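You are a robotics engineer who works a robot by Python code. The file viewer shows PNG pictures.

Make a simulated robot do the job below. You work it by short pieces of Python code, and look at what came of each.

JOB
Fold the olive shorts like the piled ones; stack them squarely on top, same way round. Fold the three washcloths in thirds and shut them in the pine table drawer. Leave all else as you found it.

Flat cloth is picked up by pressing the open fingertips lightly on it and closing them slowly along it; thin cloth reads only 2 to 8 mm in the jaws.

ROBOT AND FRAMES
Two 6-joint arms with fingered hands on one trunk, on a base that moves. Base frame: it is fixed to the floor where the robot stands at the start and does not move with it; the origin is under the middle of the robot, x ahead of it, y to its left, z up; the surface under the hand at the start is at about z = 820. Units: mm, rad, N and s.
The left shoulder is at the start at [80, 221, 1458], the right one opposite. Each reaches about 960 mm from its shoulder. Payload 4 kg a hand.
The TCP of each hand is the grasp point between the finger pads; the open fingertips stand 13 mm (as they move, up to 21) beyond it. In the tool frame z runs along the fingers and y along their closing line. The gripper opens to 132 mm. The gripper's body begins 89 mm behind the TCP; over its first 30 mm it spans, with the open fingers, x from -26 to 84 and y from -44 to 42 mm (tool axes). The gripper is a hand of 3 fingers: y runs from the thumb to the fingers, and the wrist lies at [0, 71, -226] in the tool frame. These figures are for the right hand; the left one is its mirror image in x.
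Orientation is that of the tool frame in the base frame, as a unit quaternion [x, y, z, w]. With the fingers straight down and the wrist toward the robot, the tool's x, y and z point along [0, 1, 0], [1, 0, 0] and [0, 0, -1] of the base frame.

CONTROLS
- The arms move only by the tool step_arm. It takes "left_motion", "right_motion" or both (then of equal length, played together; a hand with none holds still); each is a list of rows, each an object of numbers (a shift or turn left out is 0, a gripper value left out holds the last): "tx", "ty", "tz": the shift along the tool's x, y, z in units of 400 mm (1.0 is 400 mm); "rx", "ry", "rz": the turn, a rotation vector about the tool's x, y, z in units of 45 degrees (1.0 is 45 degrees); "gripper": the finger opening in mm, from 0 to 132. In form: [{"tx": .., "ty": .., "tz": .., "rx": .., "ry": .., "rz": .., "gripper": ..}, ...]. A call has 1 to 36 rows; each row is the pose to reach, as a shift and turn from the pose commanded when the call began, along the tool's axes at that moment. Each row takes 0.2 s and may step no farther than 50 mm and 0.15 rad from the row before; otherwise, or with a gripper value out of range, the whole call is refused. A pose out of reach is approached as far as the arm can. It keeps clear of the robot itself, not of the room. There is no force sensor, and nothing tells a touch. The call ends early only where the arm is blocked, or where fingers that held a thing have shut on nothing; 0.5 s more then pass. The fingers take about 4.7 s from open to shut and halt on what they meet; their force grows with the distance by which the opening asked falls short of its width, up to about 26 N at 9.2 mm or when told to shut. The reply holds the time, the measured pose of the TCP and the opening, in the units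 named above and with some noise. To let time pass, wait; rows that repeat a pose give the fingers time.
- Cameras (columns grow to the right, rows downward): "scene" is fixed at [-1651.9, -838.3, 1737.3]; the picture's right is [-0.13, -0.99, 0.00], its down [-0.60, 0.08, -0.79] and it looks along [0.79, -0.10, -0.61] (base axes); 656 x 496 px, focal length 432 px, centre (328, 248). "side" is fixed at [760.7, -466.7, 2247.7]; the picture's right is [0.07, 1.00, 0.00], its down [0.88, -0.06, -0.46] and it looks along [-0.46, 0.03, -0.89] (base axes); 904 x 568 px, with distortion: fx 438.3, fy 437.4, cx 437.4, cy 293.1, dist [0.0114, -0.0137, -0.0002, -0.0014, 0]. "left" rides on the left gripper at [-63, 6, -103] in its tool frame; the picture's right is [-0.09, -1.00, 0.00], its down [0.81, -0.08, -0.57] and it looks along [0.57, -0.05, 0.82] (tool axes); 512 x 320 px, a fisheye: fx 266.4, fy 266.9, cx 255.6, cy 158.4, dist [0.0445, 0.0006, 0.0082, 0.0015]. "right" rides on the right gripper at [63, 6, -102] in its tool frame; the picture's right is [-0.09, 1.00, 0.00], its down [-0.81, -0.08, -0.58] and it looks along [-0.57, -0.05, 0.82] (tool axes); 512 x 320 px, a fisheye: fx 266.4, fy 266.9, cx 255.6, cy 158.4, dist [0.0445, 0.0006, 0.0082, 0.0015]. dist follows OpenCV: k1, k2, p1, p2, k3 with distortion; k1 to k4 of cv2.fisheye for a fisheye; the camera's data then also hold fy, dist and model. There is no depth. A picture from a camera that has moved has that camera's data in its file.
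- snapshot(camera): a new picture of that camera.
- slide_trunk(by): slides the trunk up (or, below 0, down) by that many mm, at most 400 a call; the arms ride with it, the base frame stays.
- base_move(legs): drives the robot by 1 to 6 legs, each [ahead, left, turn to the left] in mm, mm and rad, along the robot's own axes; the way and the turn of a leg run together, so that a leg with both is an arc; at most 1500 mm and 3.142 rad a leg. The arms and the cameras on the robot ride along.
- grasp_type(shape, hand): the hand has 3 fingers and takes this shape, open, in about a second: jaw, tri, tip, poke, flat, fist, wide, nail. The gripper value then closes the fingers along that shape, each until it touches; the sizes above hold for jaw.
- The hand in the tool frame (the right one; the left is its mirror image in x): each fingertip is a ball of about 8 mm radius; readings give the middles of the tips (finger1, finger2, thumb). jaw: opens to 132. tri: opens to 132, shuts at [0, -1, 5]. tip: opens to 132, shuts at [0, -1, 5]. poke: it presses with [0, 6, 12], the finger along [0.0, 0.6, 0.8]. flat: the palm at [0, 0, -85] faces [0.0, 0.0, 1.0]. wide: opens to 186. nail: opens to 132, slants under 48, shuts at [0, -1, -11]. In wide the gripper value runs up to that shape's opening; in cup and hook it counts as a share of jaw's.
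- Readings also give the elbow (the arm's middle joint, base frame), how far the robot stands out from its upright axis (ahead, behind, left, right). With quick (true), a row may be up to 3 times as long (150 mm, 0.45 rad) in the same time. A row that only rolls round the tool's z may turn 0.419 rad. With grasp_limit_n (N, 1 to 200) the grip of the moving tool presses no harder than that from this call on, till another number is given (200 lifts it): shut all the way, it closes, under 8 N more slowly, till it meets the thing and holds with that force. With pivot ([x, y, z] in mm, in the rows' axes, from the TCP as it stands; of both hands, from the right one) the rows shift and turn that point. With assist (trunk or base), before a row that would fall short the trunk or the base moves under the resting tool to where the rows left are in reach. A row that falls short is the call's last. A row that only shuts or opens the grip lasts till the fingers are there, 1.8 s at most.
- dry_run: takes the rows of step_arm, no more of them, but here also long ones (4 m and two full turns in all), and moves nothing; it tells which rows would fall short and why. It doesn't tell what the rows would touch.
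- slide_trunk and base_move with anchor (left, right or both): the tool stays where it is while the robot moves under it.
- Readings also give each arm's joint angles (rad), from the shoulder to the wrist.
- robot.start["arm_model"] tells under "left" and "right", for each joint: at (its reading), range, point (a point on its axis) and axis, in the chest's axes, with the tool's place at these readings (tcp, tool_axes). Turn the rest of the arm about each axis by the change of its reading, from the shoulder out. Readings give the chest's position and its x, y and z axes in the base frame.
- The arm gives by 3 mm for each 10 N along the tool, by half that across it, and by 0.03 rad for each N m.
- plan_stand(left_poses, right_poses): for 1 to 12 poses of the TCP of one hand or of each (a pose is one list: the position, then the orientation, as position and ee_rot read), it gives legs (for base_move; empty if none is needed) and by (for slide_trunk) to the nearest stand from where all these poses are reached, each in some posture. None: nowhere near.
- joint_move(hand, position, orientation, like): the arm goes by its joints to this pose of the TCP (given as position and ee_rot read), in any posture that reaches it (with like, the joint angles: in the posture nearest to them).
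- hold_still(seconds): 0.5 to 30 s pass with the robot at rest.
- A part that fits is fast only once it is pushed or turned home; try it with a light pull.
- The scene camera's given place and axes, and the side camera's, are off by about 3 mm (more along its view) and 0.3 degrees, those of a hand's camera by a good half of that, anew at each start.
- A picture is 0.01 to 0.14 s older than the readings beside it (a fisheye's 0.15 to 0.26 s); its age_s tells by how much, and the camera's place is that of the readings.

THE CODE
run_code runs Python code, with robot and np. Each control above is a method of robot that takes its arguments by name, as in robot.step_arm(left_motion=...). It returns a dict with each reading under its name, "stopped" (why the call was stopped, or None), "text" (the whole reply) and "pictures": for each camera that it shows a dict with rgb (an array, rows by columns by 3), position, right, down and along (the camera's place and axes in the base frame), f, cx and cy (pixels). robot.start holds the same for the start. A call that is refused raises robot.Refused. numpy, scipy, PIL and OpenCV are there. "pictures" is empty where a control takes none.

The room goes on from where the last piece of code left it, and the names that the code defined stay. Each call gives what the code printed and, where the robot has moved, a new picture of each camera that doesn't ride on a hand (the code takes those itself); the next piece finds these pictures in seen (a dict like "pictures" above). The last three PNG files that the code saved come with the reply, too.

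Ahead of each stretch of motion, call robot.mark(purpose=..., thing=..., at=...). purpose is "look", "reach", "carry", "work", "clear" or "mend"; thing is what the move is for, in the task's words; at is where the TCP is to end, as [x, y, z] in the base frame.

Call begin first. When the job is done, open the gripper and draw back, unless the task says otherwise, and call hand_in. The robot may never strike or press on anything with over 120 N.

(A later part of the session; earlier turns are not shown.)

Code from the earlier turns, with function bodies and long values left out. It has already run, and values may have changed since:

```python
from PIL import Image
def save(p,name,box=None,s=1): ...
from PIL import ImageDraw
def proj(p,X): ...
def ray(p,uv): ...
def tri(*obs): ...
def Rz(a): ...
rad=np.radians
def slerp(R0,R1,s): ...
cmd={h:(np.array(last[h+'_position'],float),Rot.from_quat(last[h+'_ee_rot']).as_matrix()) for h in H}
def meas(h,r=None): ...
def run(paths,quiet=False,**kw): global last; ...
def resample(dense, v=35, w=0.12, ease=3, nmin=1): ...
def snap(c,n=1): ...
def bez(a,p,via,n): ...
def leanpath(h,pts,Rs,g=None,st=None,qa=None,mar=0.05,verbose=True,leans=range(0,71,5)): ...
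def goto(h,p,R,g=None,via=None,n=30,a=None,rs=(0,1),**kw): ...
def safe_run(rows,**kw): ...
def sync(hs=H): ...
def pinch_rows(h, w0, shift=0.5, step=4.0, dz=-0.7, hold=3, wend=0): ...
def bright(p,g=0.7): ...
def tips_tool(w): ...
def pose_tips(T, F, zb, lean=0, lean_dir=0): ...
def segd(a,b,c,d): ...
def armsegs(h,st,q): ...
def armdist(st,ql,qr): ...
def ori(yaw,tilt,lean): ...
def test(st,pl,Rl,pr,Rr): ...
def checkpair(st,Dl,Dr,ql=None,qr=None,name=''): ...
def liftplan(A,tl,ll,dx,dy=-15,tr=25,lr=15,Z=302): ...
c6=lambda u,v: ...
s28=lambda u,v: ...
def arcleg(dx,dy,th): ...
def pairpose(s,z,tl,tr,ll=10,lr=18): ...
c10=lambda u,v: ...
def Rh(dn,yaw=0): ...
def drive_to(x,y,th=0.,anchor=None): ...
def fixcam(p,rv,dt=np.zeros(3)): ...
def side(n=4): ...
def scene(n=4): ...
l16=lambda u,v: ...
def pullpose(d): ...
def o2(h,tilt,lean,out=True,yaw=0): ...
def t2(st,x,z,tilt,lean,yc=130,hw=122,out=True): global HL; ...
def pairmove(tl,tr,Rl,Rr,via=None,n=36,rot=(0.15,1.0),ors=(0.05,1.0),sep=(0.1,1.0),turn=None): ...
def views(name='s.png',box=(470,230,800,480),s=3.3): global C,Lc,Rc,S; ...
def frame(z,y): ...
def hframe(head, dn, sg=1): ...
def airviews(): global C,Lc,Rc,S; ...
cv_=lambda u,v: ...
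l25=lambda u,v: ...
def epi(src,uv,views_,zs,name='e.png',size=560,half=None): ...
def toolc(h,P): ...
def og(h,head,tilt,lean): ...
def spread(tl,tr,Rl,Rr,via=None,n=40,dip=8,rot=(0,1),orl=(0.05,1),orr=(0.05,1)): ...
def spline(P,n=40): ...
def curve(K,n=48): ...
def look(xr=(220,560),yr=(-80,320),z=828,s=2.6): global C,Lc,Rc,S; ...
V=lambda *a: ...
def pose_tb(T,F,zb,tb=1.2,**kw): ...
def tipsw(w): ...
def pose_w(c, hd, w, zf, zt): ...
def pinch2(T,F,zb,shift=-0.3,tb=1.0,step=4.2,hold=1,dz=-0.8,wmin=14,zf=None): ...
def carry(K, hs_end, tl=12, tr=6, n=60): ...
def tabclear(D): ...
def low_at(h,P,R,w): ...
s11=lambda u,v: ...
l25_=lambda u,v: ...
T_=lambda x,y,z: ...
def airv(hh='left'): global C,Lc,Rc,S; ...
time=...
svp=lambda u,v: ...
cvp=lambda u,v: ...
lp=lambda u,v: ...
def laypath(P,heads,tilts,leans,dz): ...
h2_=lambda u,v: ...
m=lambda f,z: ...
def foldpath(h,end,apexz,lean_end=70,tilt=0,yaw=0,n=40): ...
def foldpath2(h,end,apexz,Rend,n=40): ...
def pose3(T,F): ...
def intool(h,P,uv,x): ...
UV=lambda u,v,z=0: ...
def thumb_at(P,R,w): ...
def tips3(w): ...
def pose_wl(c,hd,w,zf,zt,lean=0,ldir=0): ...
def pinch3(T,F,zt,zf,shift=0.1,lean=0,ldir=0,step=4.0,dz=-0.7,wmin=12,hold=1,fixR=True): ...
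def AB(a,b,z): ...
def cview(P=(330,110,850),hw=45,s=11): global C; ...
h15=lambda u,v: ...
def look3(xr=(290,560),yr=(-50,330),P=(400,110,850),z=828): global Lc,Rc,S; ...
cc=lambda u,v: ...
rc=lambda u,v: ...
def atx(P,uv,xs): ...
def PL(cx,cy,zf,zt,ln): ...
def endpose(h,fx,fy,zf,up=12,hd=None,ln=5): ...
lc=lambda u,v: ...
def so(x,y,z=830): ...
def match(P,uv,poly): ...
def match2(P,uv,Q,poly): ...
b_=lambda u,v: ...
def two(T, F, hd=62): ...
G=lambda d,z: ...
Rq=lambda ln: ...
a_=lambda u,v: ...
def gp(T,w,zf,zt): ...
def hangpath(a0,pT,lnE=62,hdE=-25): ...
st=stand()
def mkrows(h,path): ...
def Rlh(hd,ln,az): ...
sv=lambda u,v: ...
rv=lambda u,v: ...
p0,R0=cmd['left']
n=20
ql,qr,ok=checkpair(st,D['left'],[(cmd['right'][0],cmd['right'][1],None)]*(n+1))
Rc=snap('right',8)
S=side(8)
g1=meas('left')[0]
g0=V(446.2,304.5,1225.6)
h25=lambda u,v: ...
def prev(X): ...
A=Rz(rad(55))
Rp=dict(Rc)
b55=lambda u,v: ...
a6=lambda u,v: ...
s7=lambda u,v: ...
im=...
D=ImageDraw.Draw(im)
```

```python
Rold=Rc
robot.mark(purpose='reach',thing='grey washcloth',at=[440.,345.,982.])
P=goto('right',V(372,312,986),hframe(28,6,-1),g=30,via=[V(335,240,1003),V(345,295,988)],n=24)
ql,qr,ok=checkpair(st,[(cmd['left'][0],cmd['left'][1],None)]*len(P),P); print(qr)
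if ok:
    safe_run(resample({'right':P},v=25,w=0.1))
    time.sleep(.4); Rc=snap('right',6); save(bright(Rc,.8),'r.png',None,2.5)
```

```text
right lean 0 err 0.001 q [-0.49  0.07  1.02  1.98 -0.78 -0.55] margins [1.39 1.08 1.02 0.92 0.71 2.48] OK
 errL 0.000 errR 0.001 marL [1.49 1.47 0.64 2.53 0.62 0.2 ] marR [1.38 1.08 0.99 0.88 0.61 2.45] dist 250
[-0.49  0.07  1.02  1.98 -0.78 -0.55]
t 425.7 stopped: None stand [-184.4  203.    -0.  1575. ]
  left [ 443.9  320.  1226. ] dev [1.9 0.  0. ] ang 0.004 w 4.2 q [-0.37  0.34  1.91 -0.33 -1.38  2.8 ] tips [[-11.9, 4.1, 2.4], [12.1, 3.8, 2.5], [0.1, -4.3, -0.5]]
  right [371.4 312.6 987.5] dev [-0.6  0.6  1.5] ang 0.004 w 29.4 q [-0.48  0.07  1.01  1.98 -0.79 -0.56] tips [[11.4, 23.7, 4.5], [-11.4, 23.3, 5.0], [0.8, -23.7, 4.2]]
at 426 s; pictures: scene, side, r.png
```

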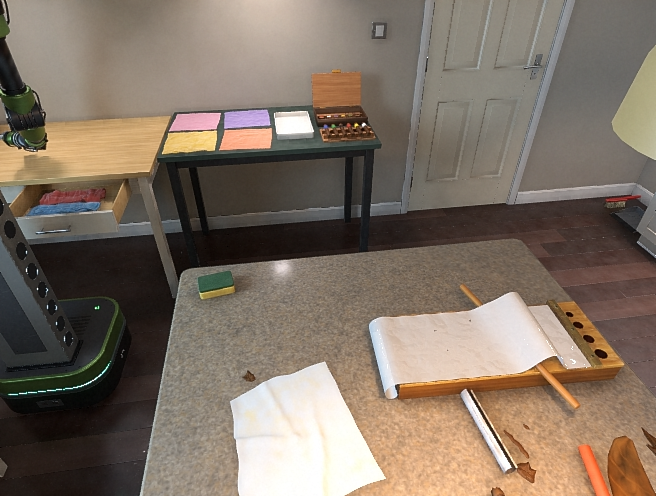

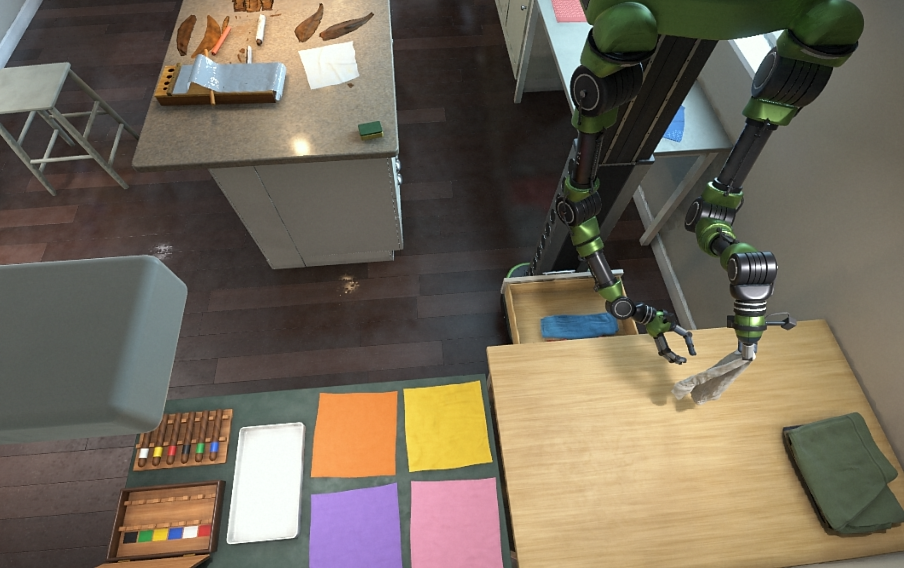

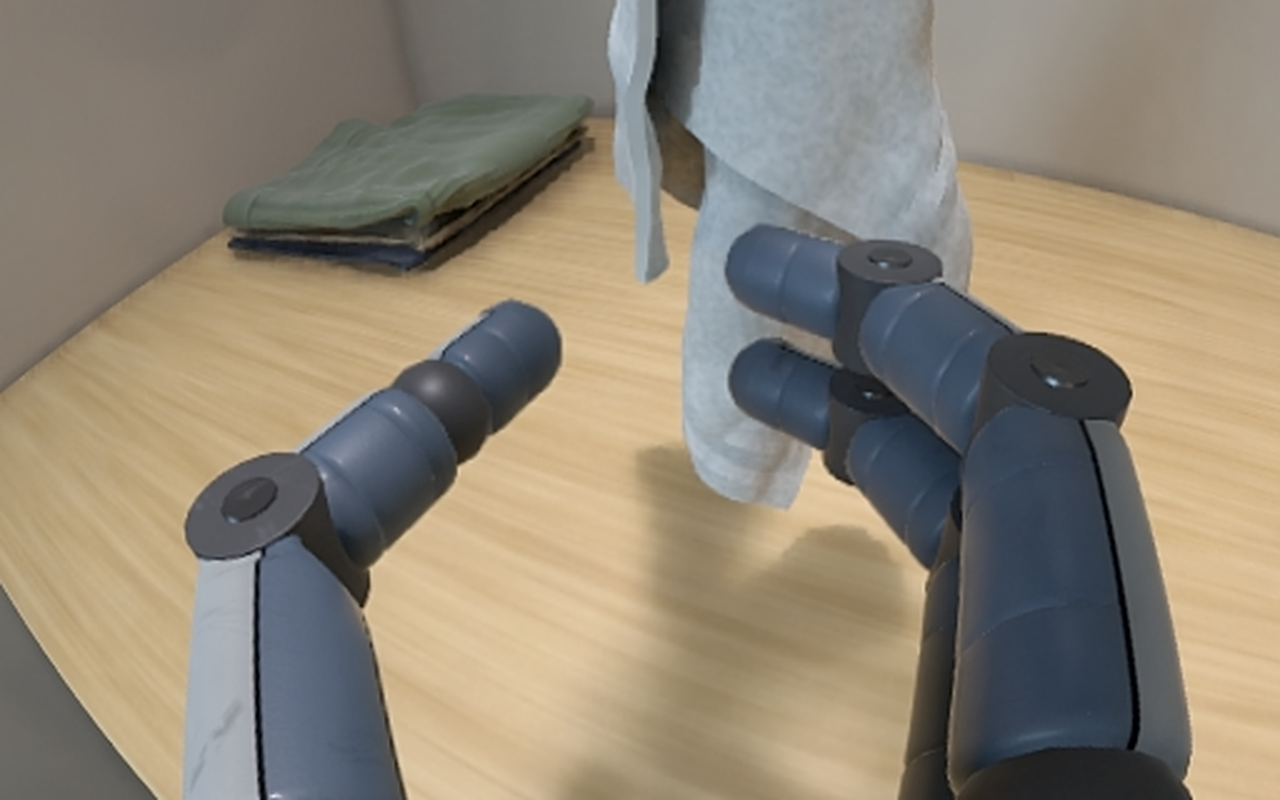

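```python
save(bright(Rc,.8),'r.png',(220,0,340,130),7)
for nm,a,b in (('corner',a6(212,519),h25(645,282)),('bottom2',a6(278,482),h25(667,265)),('bend',a6(160,275),h25(630,100)),('lobe',a6(245,265),h25(688,128)),('lobeT',a6(308,372),h25(706,148))):
    X,e=tri((Rold,a),(Rc,b)); p,R=meas('right'); print(nm,X.round(1),np.round(e,1),np.linalg.norm(X-g1).round(),'tool',(R.T@(X-p)).round(1))
```

```text
corner [434.3 347.  960.8] [0.1 0.1] 267.0 tool [-19.4  -0.8  74. ]
bottom2 [451.3 347.8 959.1] [1.8 1.8] 268.0 tool [-19.5   6.4  89.5]
bend [ 430.7  343.6 1013.1] [2.9 2.9] 215.0 tool [32.2  0.5 64. ]
lobe [ 440.4  333.2 1008.2] [1.7 1.7] 218.0 tool [27.7 14.2 68.2]
lobeT [451.9 333.3 991.5] [5.1 5.1] 235.0 tool [12.1 19.6 80. ]
at 426 s; pictures: r.png
```

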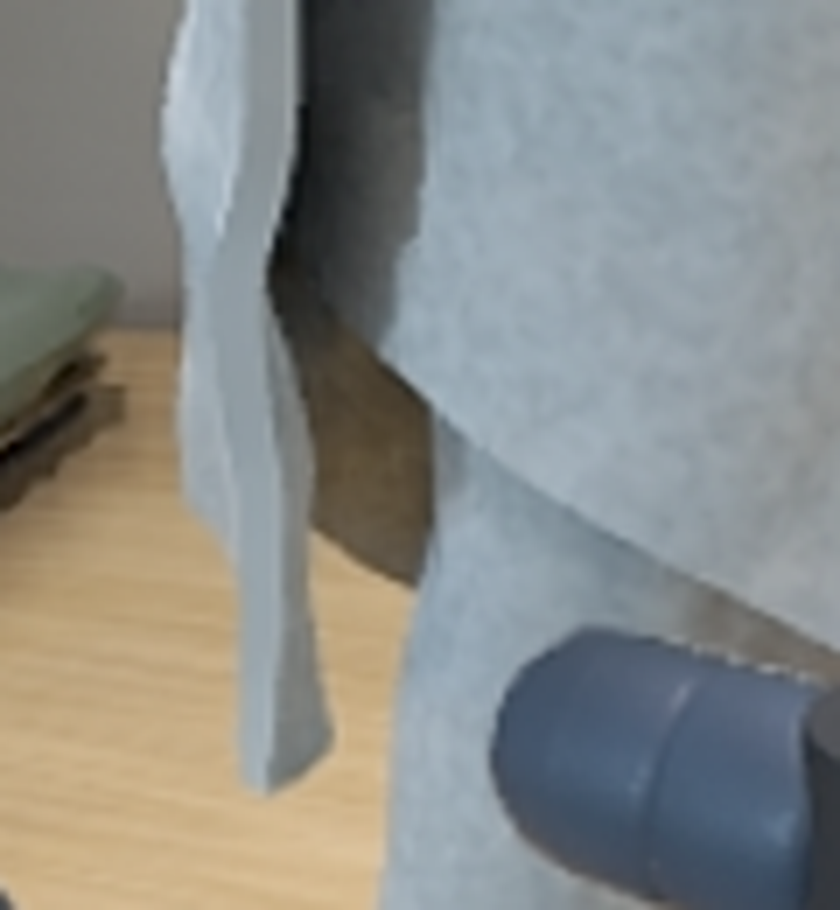

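```python
P=goto('right',V(446.5,350,975.5),hframe(20,6,-1),g=18,via=[V(392,331,979),V(418,341,977)],n=24,rs=(0,.6))
ql,qr,ok=checkpair(st,[(cmd['left'][0],cmd['left'][1],None)]*len(P),P); print(qr)
if ok:
    safe_run(resample({'right':P},v=14,w=0.06))
    time.sleep(.4); Rc=snap('right',6); save(bright(Rc,.8),'r.png',None,2.5)
```

```text
right lean 0 err 0.001 q [-0.56  0.41  0.48  2.38 -0.75 -0.93] margins [1.29 1.25 0.53 0.51 1.26 2.1 ] OK
 errL 0.000 errR 0.001 marL [1.49 1.47 0.64 2.53 0.62 0.2 ] marR [1.29 1.22 0.44 0.48 1.23 2.07] dist 245
[-0.56  0.41  0.48  2.38 -0.75 -0.93]
t 428.4 stopped: None stand [-184.4  203.    -0.  1575. ]
  left [ 443.4  320.  1225.8] dev [ 1.4  0.  -0.2] ang 0.004 w 4.2 q [-0.38  0.34  1.91 -0.33 -1.38  2.8 ] tips [[-11.9, 4.1, 2.4], [12.1, 3.8, 2.5], [0.1, -4.3, -0.5]]
  right [446.6 351.2 976.8] dev [0.1 1.2 1.3] ang 0.007 w 18.8 q [-0.56  0.44  0.43  2.39 -0.78 -0.96] tips [[11.9, 17.8, 4.8], [-11.4, 16.9, 5.0], [-0.1, -18.3, 3.8]]
at 429 s; pictures: scene, side, r.png
```

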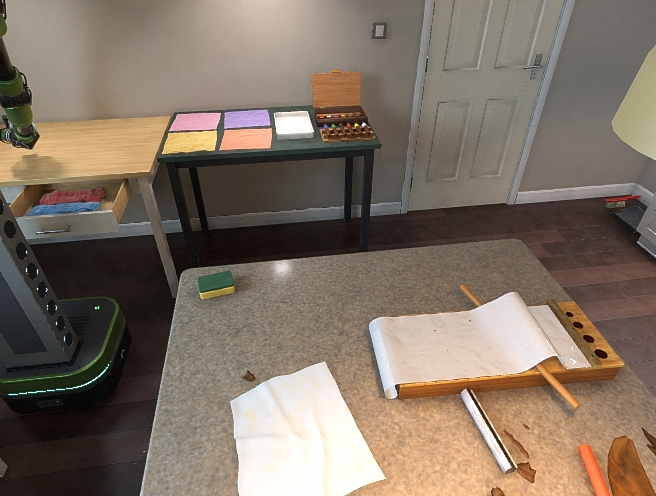

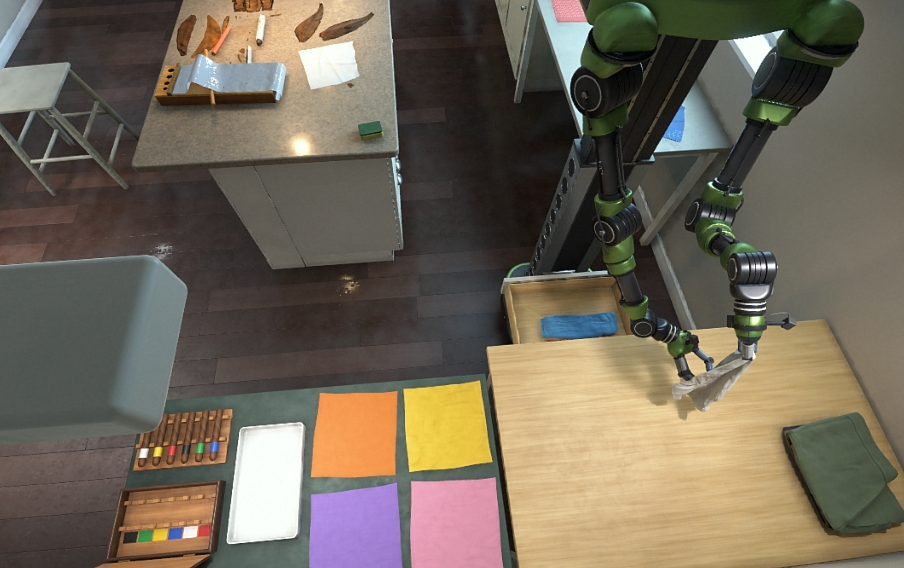

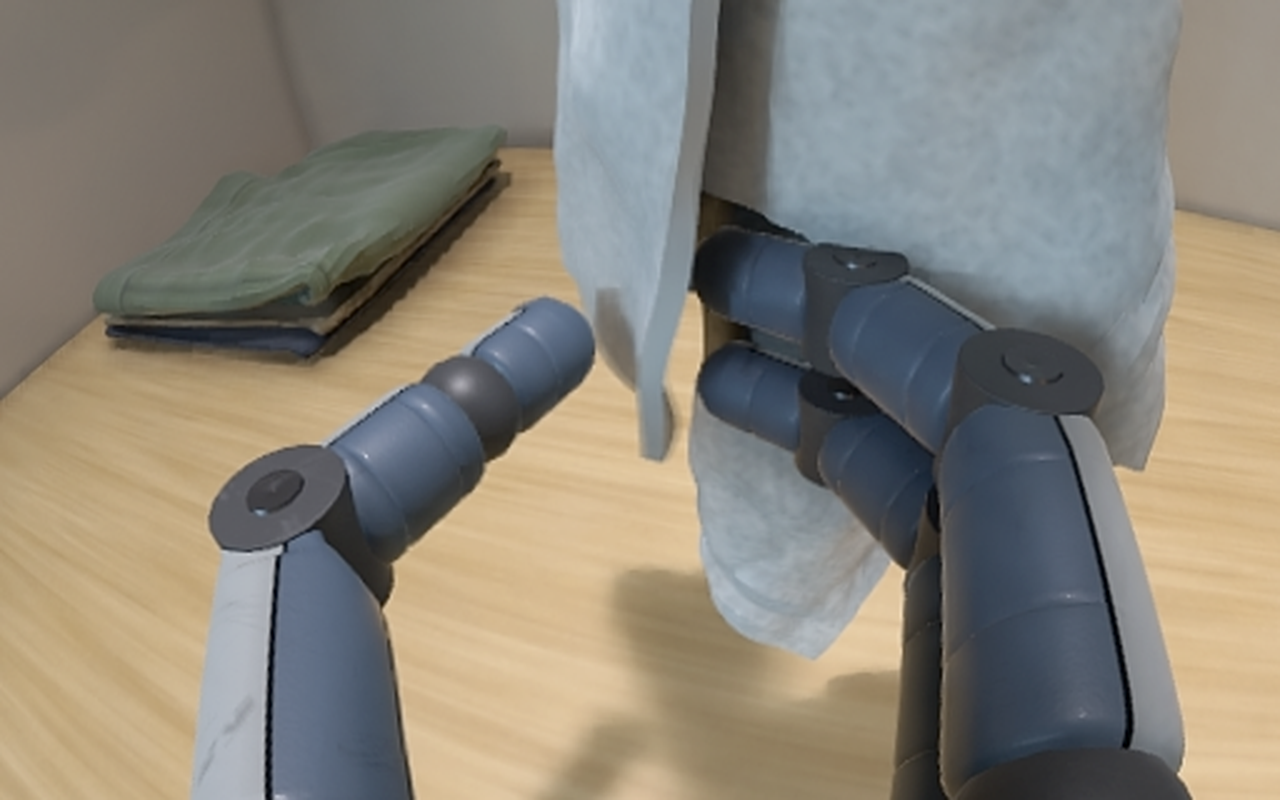

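```python
for x in (-20,-16,-12): print(intool('right',Rc,h25(653,460),x).round(1))
p,R=cmd['right']; z=intool('right',Rc,h25(653,460),-15)[2]
dz=float(np.clip(z+12,0,7)); print(dz)
run({'right':[(p+R@V(0,1,dz*.6),R,14.),(p+R@V(0,1.5,dz),R,9.),(p+R@V(0,1.5,dz),R,0.),(p+R@V(0,1.5,dz),R,0.)]})
time.sleep(.4); Rc=snap('right',4); save(bright(Rc,.8),'r.png',None,2.5)
```

```text
[-20.    0.2  -4.4]
[-16.    0.4  -9.1]
[-12.    0.7 -13.8]
1.759915690909267
t 430.5 stopped: None stand [-184.4  203.    -0.  1575. ]
  left [ 443.4  320.  1225.9] dev [ 1.4  0.  -0.1] ang 0.004 w 4.2 q [-0.38  0.34  1.91 -0.33 -1.38  2.8 ] tips [[-11.9, 4.1, 2.4], [12.1, 3.8, 2.5], [0.1, -4.3, -0.5]]
  right [448.5 349.7 976.4] dev [-0.16  0.51  1.08] ang 0.007 w 8.1 q [-0.55  0.45  0.41  2.4  -0.79 -0.97] tips [[11.5, 7.2, 3.7], [-11.9, 8.0, 2.8], [-0.3, -4.6, -0.2]]
at 431 s; pictures: scene, side, r.png
```

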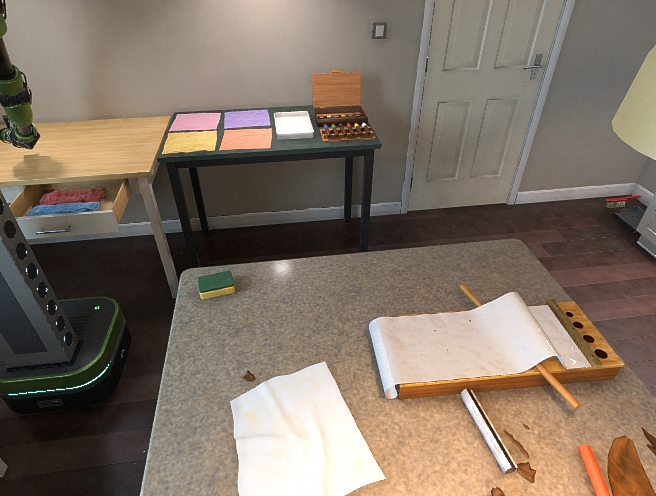

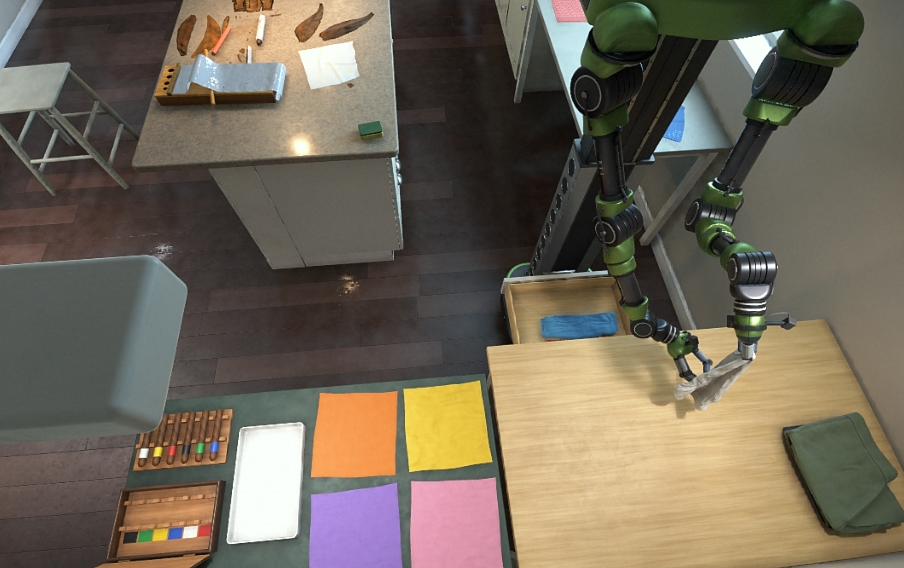

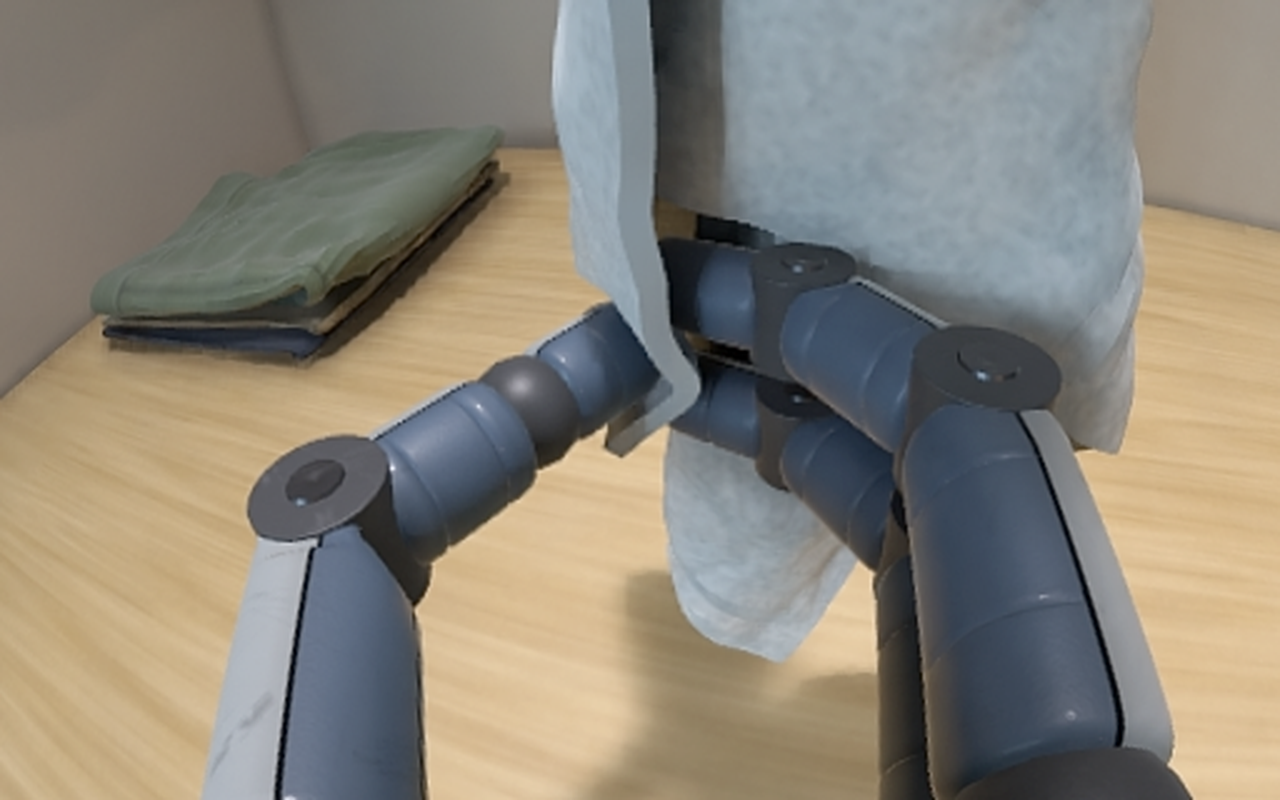

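```python
def swing(tl,tr,Rl,Rr,xo=-45,n=36,dip=10):
    D=spread(tl,tr,Rl,Rr,n=n,dip=dip)
    D['right']=[(p+V(xo*np.sin(np.pi*(i/n)**.6),0,0),R,g) for i,(p,R,g) in enumerate(D['right'])]
    return D
for Rl in (Rlh(150,35,-50),Rlh(145,30,-30)):
  for ln in (25,35,45):
    D=swing(V(440,335,1160),V(440,92,1180),Rl,og('right',0,10,ln))
    ql,qr,ok=checkpair(st,D['left'],D['right']); print(ln,ql,qr,ok, max(np.linalg.norm(a[0]-b[0]) for a,b in zip(D['left'],D['right'])))
```

```text
errL 0.001 errR 0.548 marL [1.49 1.25 0.51 1.99 0.62 0.2 ] marR [1.31 1.15 0.42 0.48 0.   2.06] dist 227
25 [ 0.1   0.1   1.88  0.87 -1.    2.53] [-0.13  0.49  1.71  0.26 -2.01  0.21] False 252.46539777915365
 errL 0.001 errR 0.331 marL [1.49 1.25 0.51 1.99 0.62 0.2 ] marR [1.31 1.13 0.42 0.48 0.   2.06] dist 230
35 [ 0.1   0.1   1.88  0.87 -1.    2.53] [-0.15  0.38  1.81  0.19 -2.01  0.16] False 252.46539777915365
 errL 0.001 errR 0.092 marL [1.49 1.25 0.51 1.99 0.62 0.2 ] marR [1.31 1.11 0.42 0.48 0.   2.06] dist 230
45 [ 0.1   0.1   1.88  0.87 -1.    2.53] [-0.17  0.27  1.91  0.14 -2.01  0.12] False 252.46539777915365
 errL 0.001 errR 0.548 marL [1.49 1.23 0.51 2.18 0.62 0.2 ] marR [1.31 1.15 0.42 0.48 0.   2.06] dist 227
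25 [ 0.02  0.08  1.95  0.68 -0.99  2.45] [-0.13  0.49  1.71  0.26 -2.01  0.21] False 252.46539777915365
 errL 0.001 errR 0.331 marL [1.49 1.23 0.51 2.18 0.62 0.2 ] marR [1.31 1.13 0.42 0.48 0.   2.06] dist 230
35 [ 0.02  0.08  1.95  0.68 -0.99  2.45] [-0.15  0.38  1.81  0.19 -2.01  0.16] False 252.46539777915365
 errL 0.001 errR 0.092 marL [1.49 1.23 0.51 2.18 0.62 0.2 ] marR [1.31 1.11 0.42 0.48 0.   2.06] dist 230
45 [ 0.02  0.08  1.95  0.68 -0.99  2.45] [-0.17  0.27  1.91  0.14 -2.01  0.12] False 252.46539777915365
at 431 s; pictures: none, as the robot has not moved
```

```python
D=swing(V(445,335,1160),V(445,92,1185),Rlh(148,33,-40),og('right',0,8,54))
ql,qr,ok=checkpair(st,D['left'],D['right']); print(ql,qr,ok)
if ok:
    robot.mark(purpose='work',thing='grey washcloth',at=[445.,92.,1185.])
    safe_run(resample(D,v=22,w=0.09,ease=4))
    time.sleep(.8)
    S=side(6); Lc=snap('left',3); Rc=snap('right',3)
    q=proj(S,[V(445,210,1050)])[0]; save(bright(S,.85),'s.png',(int(q[0])-90,int(q[1])-70,int(q[0])+90,int(q[1])+60),6)
    save(bright(Lc,.8),'l.png',None,2); save(bright(Rc,.8),'r.png',None,2)
```

```text
errL 0.001 errR 0.001 marL [1.49 1.24 0.51 2.08 0.62 0.2 ] marR [1.31 1.09 0.42 0.48 0.09 2.06] dist 230
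[ 0.06  0.09  1.9   0.79 -0.97  2.48] [-0.2   0.2   1.97  0.06 -1.91  0.12] True
t 435.4 stopped: None stand [-184.4  203.    -0.  1575. ]
  left [ 446.3  335.5 1160.1] dev [1.3 0.5 0.1] ang 0.007 w 2.5 q [ 0.05  0.11  1.89  0.78 -0.97  2.49] tips [[-11.8, 4.6, 4.1], [11.8, 1.1, 1.6], [0.2, -1.6, -0.8]]
  right [ 444.6   92.2 1186.6] dev [-0.4  0.2  1.6] ang 0.004 w 7.6 q [-0.19  0.2   1.97  0.07 -1.91  0.12] tips [[11.5, 7.2, 3.7], [-12.2, 6.8, 3.2], [-0.3, -4.6, -0.2]]
at 437 s; pictures: scene, side, s.png, l.png, r.png
```

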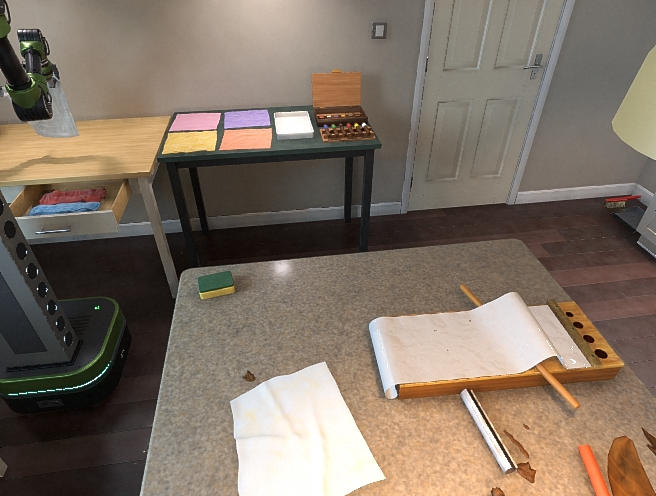

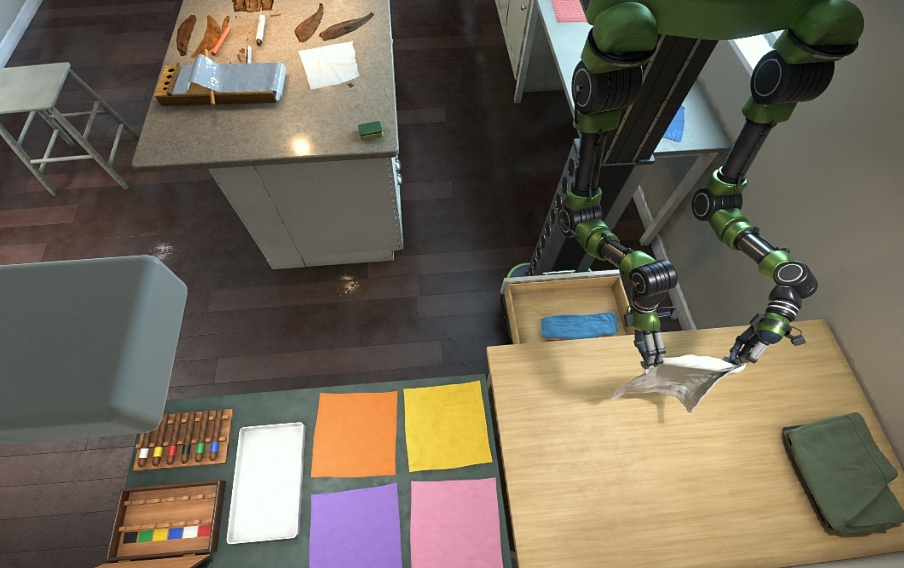

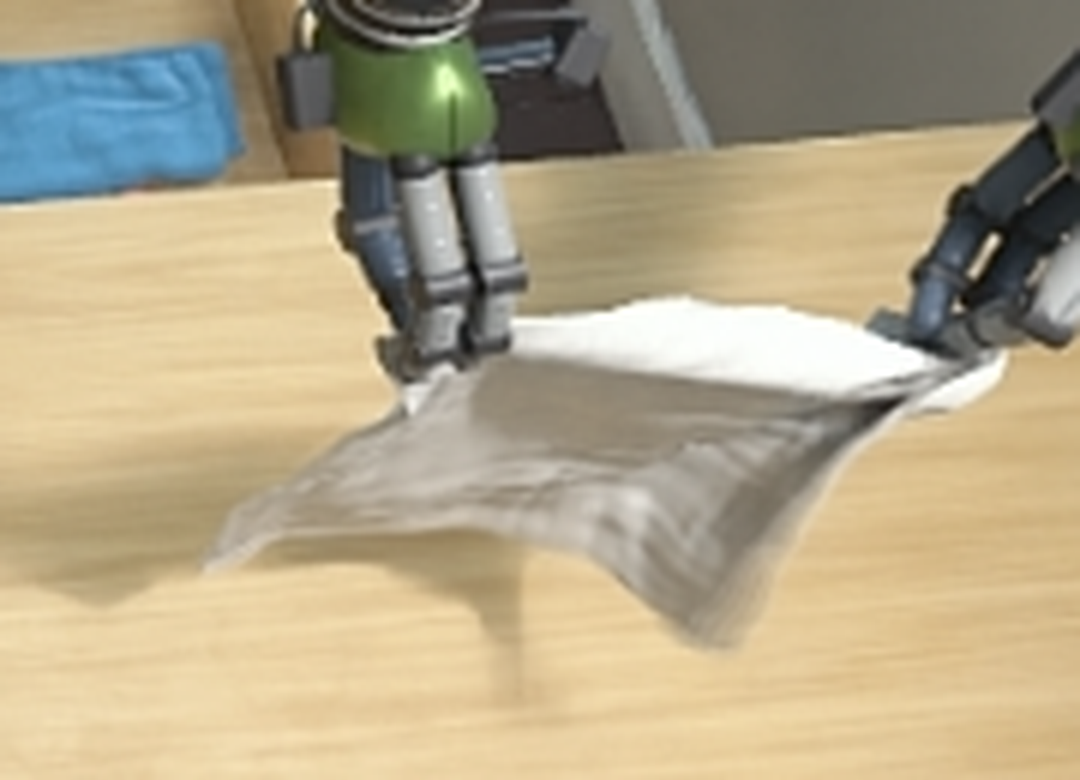

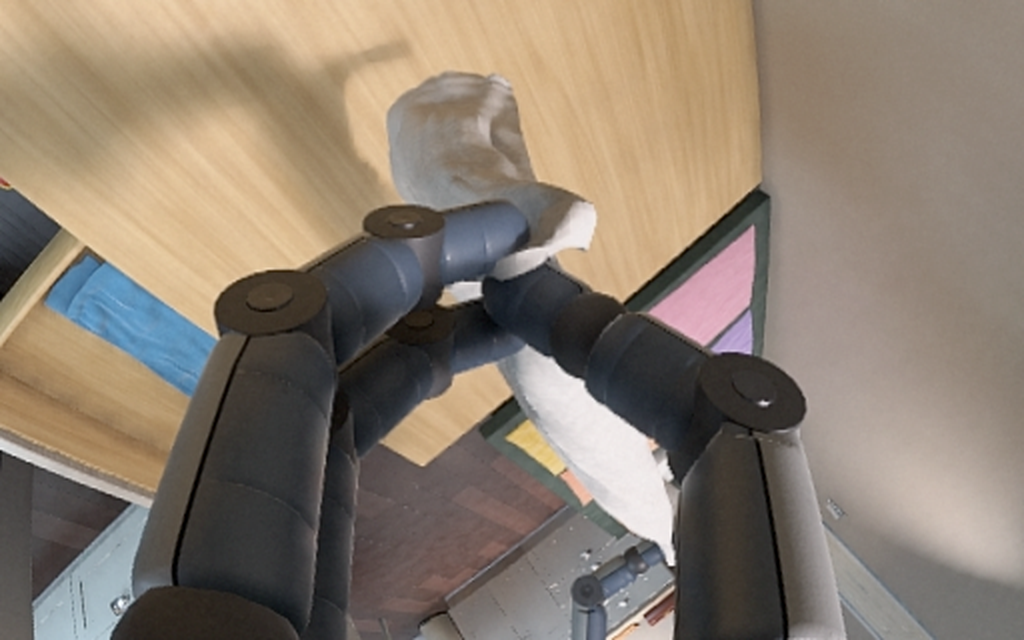

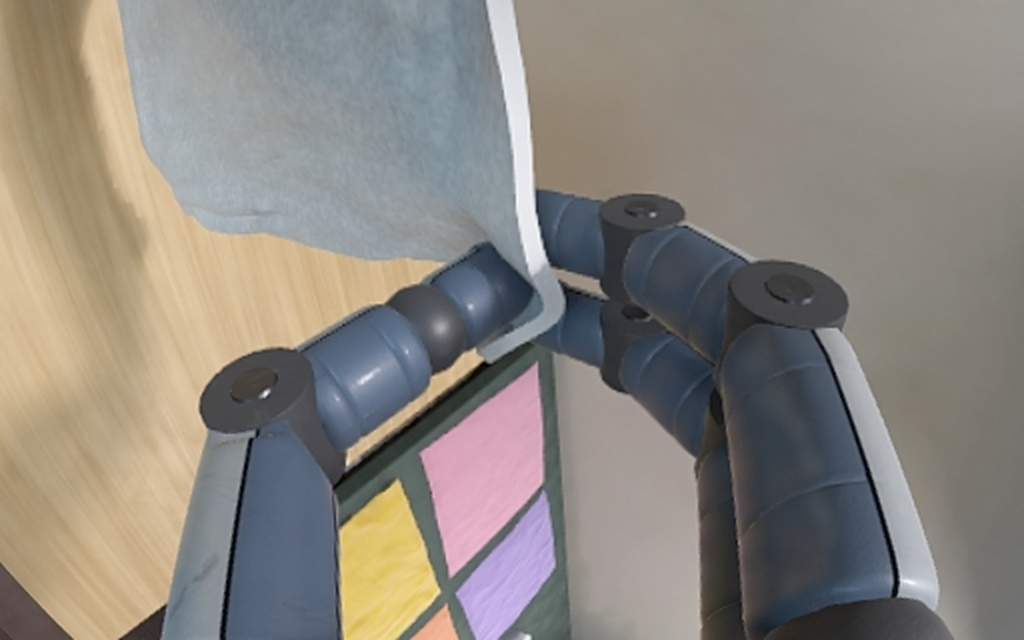

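```python
D=spread(V(440,275,1055),V(448,100,1215),Rlh(140,38,-60),og('right',0,8,58),n=20,dip=2)
for i in range(len(D['left'])):
    if i>=12: D['left'][i]=D['left'][i][:2]+(30.,)
ql,qr,ok=checkpair(st,D['left'],D['right']); print(ql,qr,ok)
a=D['left'][-1]; tgt=V(345,235,995); Rt=hframe(-42,8,1)
n=40; pts=bez(a[0],tgt,[V(420,330,1075),V(345,300,1020)],n)
Rs=[slerp(a[1],Rt,i/n) for i in range(n+1)]
P=leanpath('left',pts,Rs,g=30.,qa=ql)
ql2,qr2,ok2=checkpair(st,P,[D['right'][-1]]*len(P),ql,qr); print(ql2,ok2)
print(np.array(leanpath.qs)[::5].round(2))
```

```text
errL 0.000 errR 0.000 marL [1.81 1.23 0.66 1.66 1.04 0.52] marR [1.65 1.35 0.54 2.8  0.09 2.87] dist 235
[ 0.02  0.11  1.53  1.2  -0.88  2.09] [-0.22  0.2   2.02  0.04 -1.91  0.13] True
left lean 0 err 0.001 q [ 0.05 -0.03  1.19  1.51 -1.44 -0.31] margins [1.73 1.05 0.97 1.27 0.56 1.1 ] OK
 errL 0.001 errR 0.000 marL [1.73 1.05 0.97 1.27 0.56 0.91] marR [1.65 1.36 0.54 2.82 0.1  2.87] dist 235
[ 0.05 -0.03  1.19  1.51 -1.44 -0.31] True
[[ 0.02  0.11  1.53  1.2  -0.88  2.09]
 [ 0.06  0.05  1.58  1.33 -0.95  1.78]
 [ 0.1  -0.    1.59  1.44 -1.04  1.46]
 [ 0.12 -0.05  1.58  1.52 -1.13  1.15]
 [ 0.14 -0.09  1.55  1.58 -1.23  0.85]
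 [ 0.14 -0.1   1.49  1.6  -1.32  0.55]
 [ 0.12 -0.1   1.4   1.59 -1.39  0.25]
 [ 0.09 -0.08  1.3   1.55 -1.43 -0.03]
 [ 0.05 -0.03  1.19  1.51 -1.44 -0.31]]
at 437 s; pictures: none, as the robot has not moved
```

```python
robot.mark(purpose='reach',thing='grey washcloth',at=[345.,235.,995.])
A1=resample(D,v=20,w=0.09,ease=3); A2=resample({'left':P},v=30,w=0.14,ease=3)
rows={'left':A1['left']+A2['left'],'right':A1['right']+[A1['right'][-1]]*len(A2['left'])}
print(len(rows['left']))
safe_run(rows)
time.sleep(.8); airv('right')
```

```text
25
t 443.1 stopped: None stand [-184.4  203.    -0.  1575. ]
  left [346.8 234.8 994.5] dev [ 1.8 -0.2 -0.5] ang 0.005 w 30.0 q [ 0.04 -0.01  1.17  1.51 -1.44 -0.32] tips [[-12.1, 22.9, 5.1], [12.3, 23.1, 4.6], [0.7, -23.4, 4.4]]
  right [ 447.1   99.8 1217. ] dev [-0.9 -0.2  2. ] ang 0.003 w 7.3 q [-0.21  0.21  2.02  0.04 -1.91  0.13] tips [[11.5, 7.2, 3.7], [-12.2, 6.8, 3.2], [-0.3, -4.6, -0.2]]
at 445 s; pictures: scene, side, s.png, l.png, r.png
```

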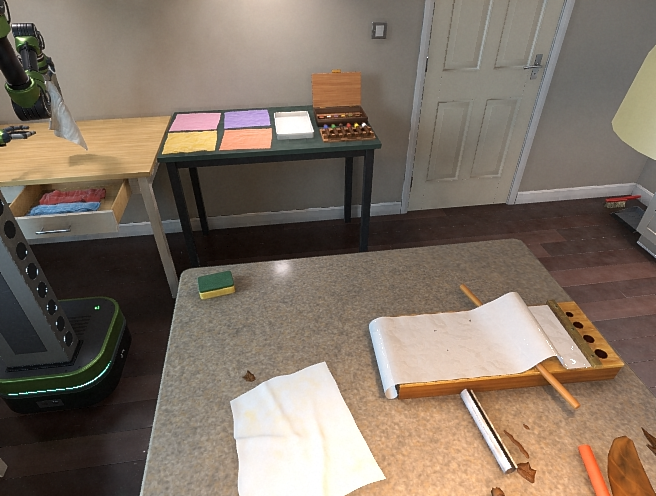

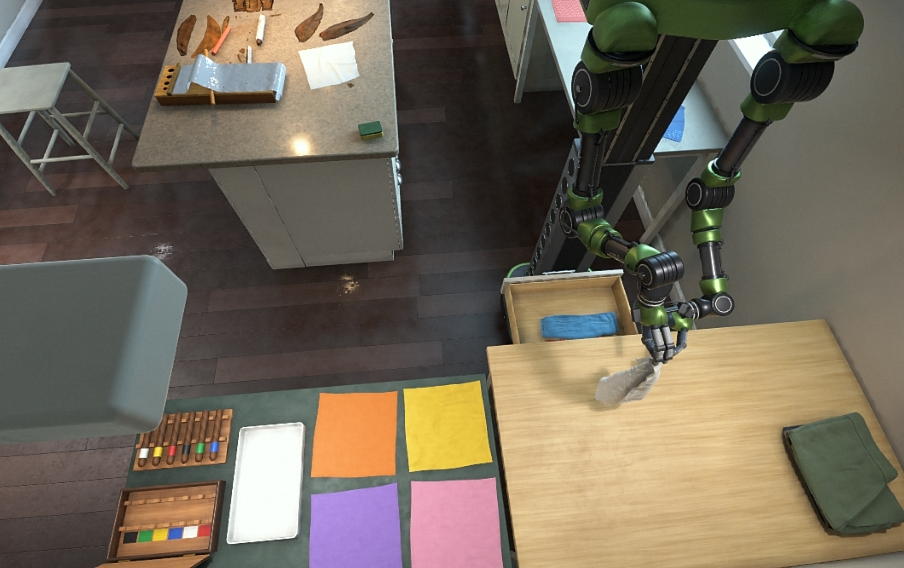

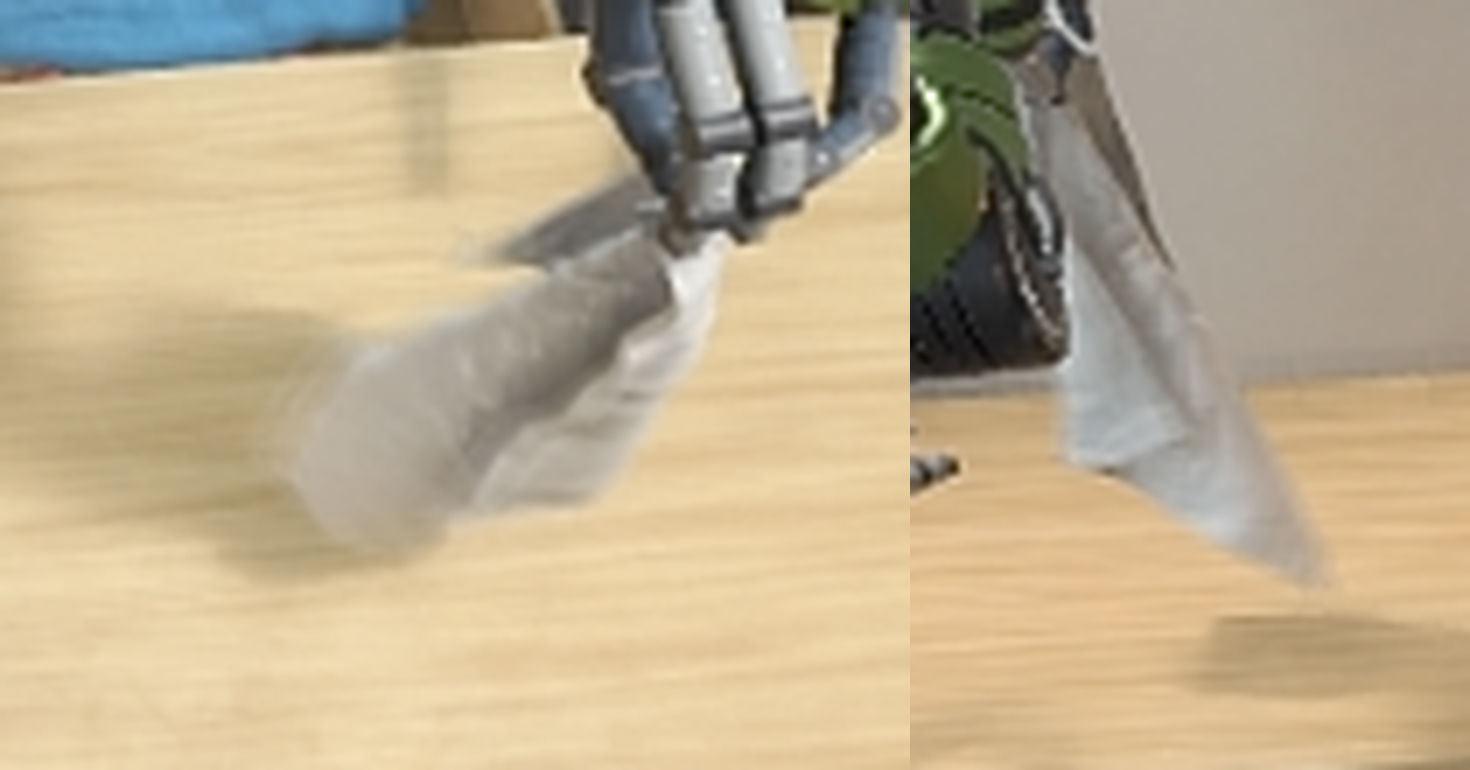

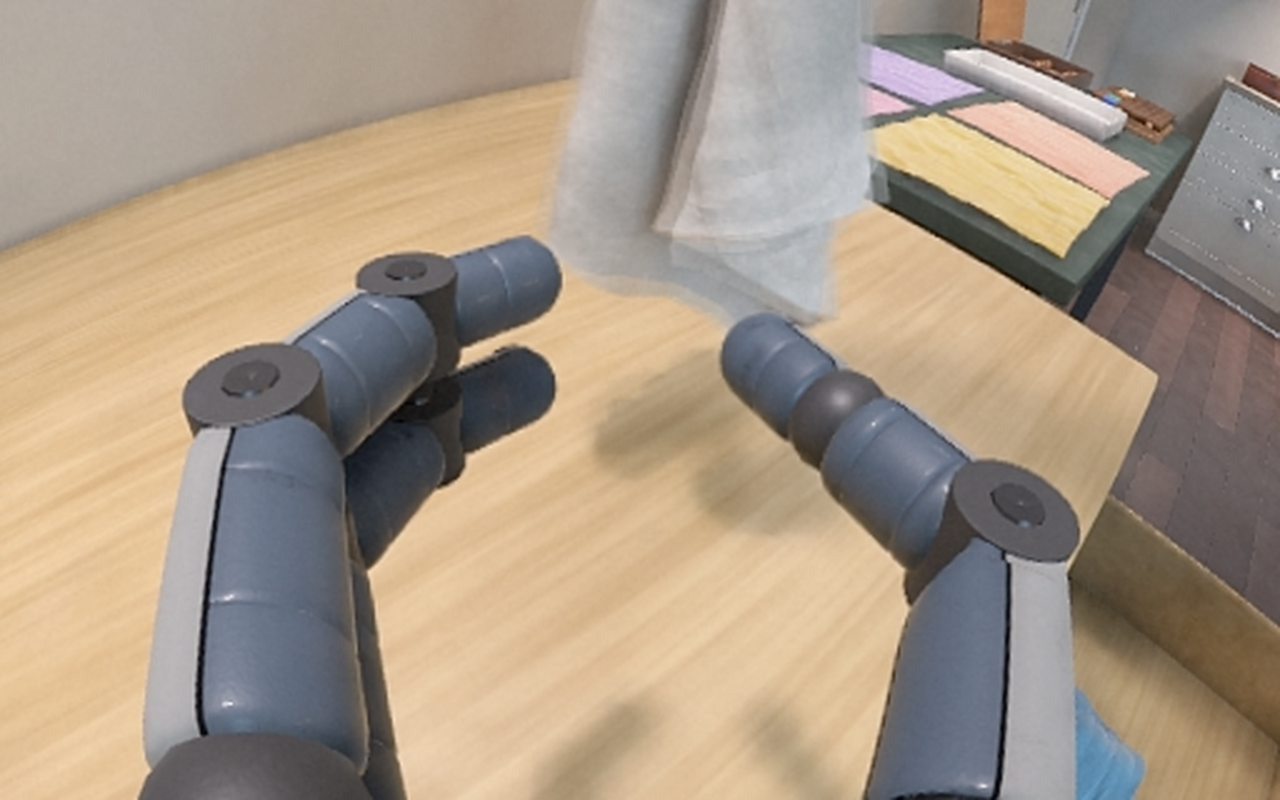

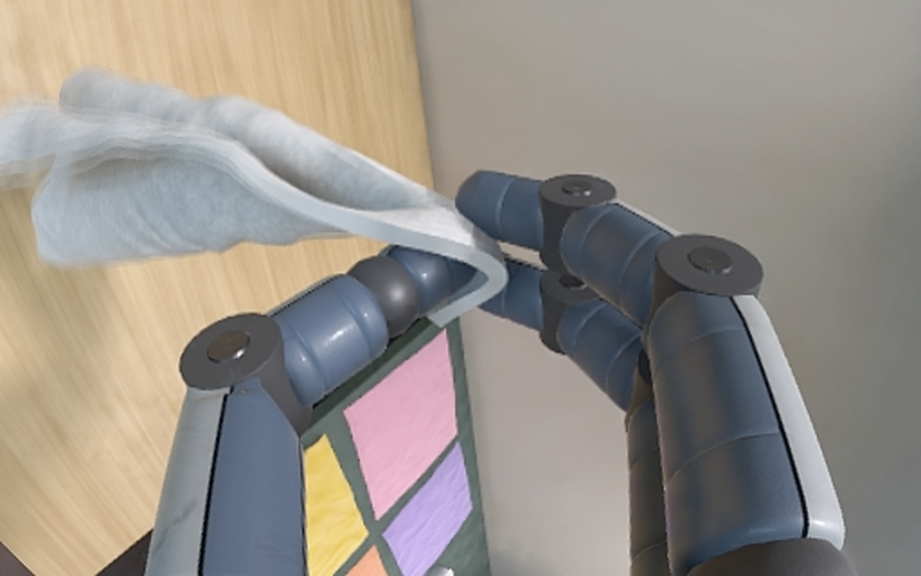

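```python
time.sleep(1.5); airv('right')
```

```text
at 449 s; pictures: s.png, l.png, r.png
```

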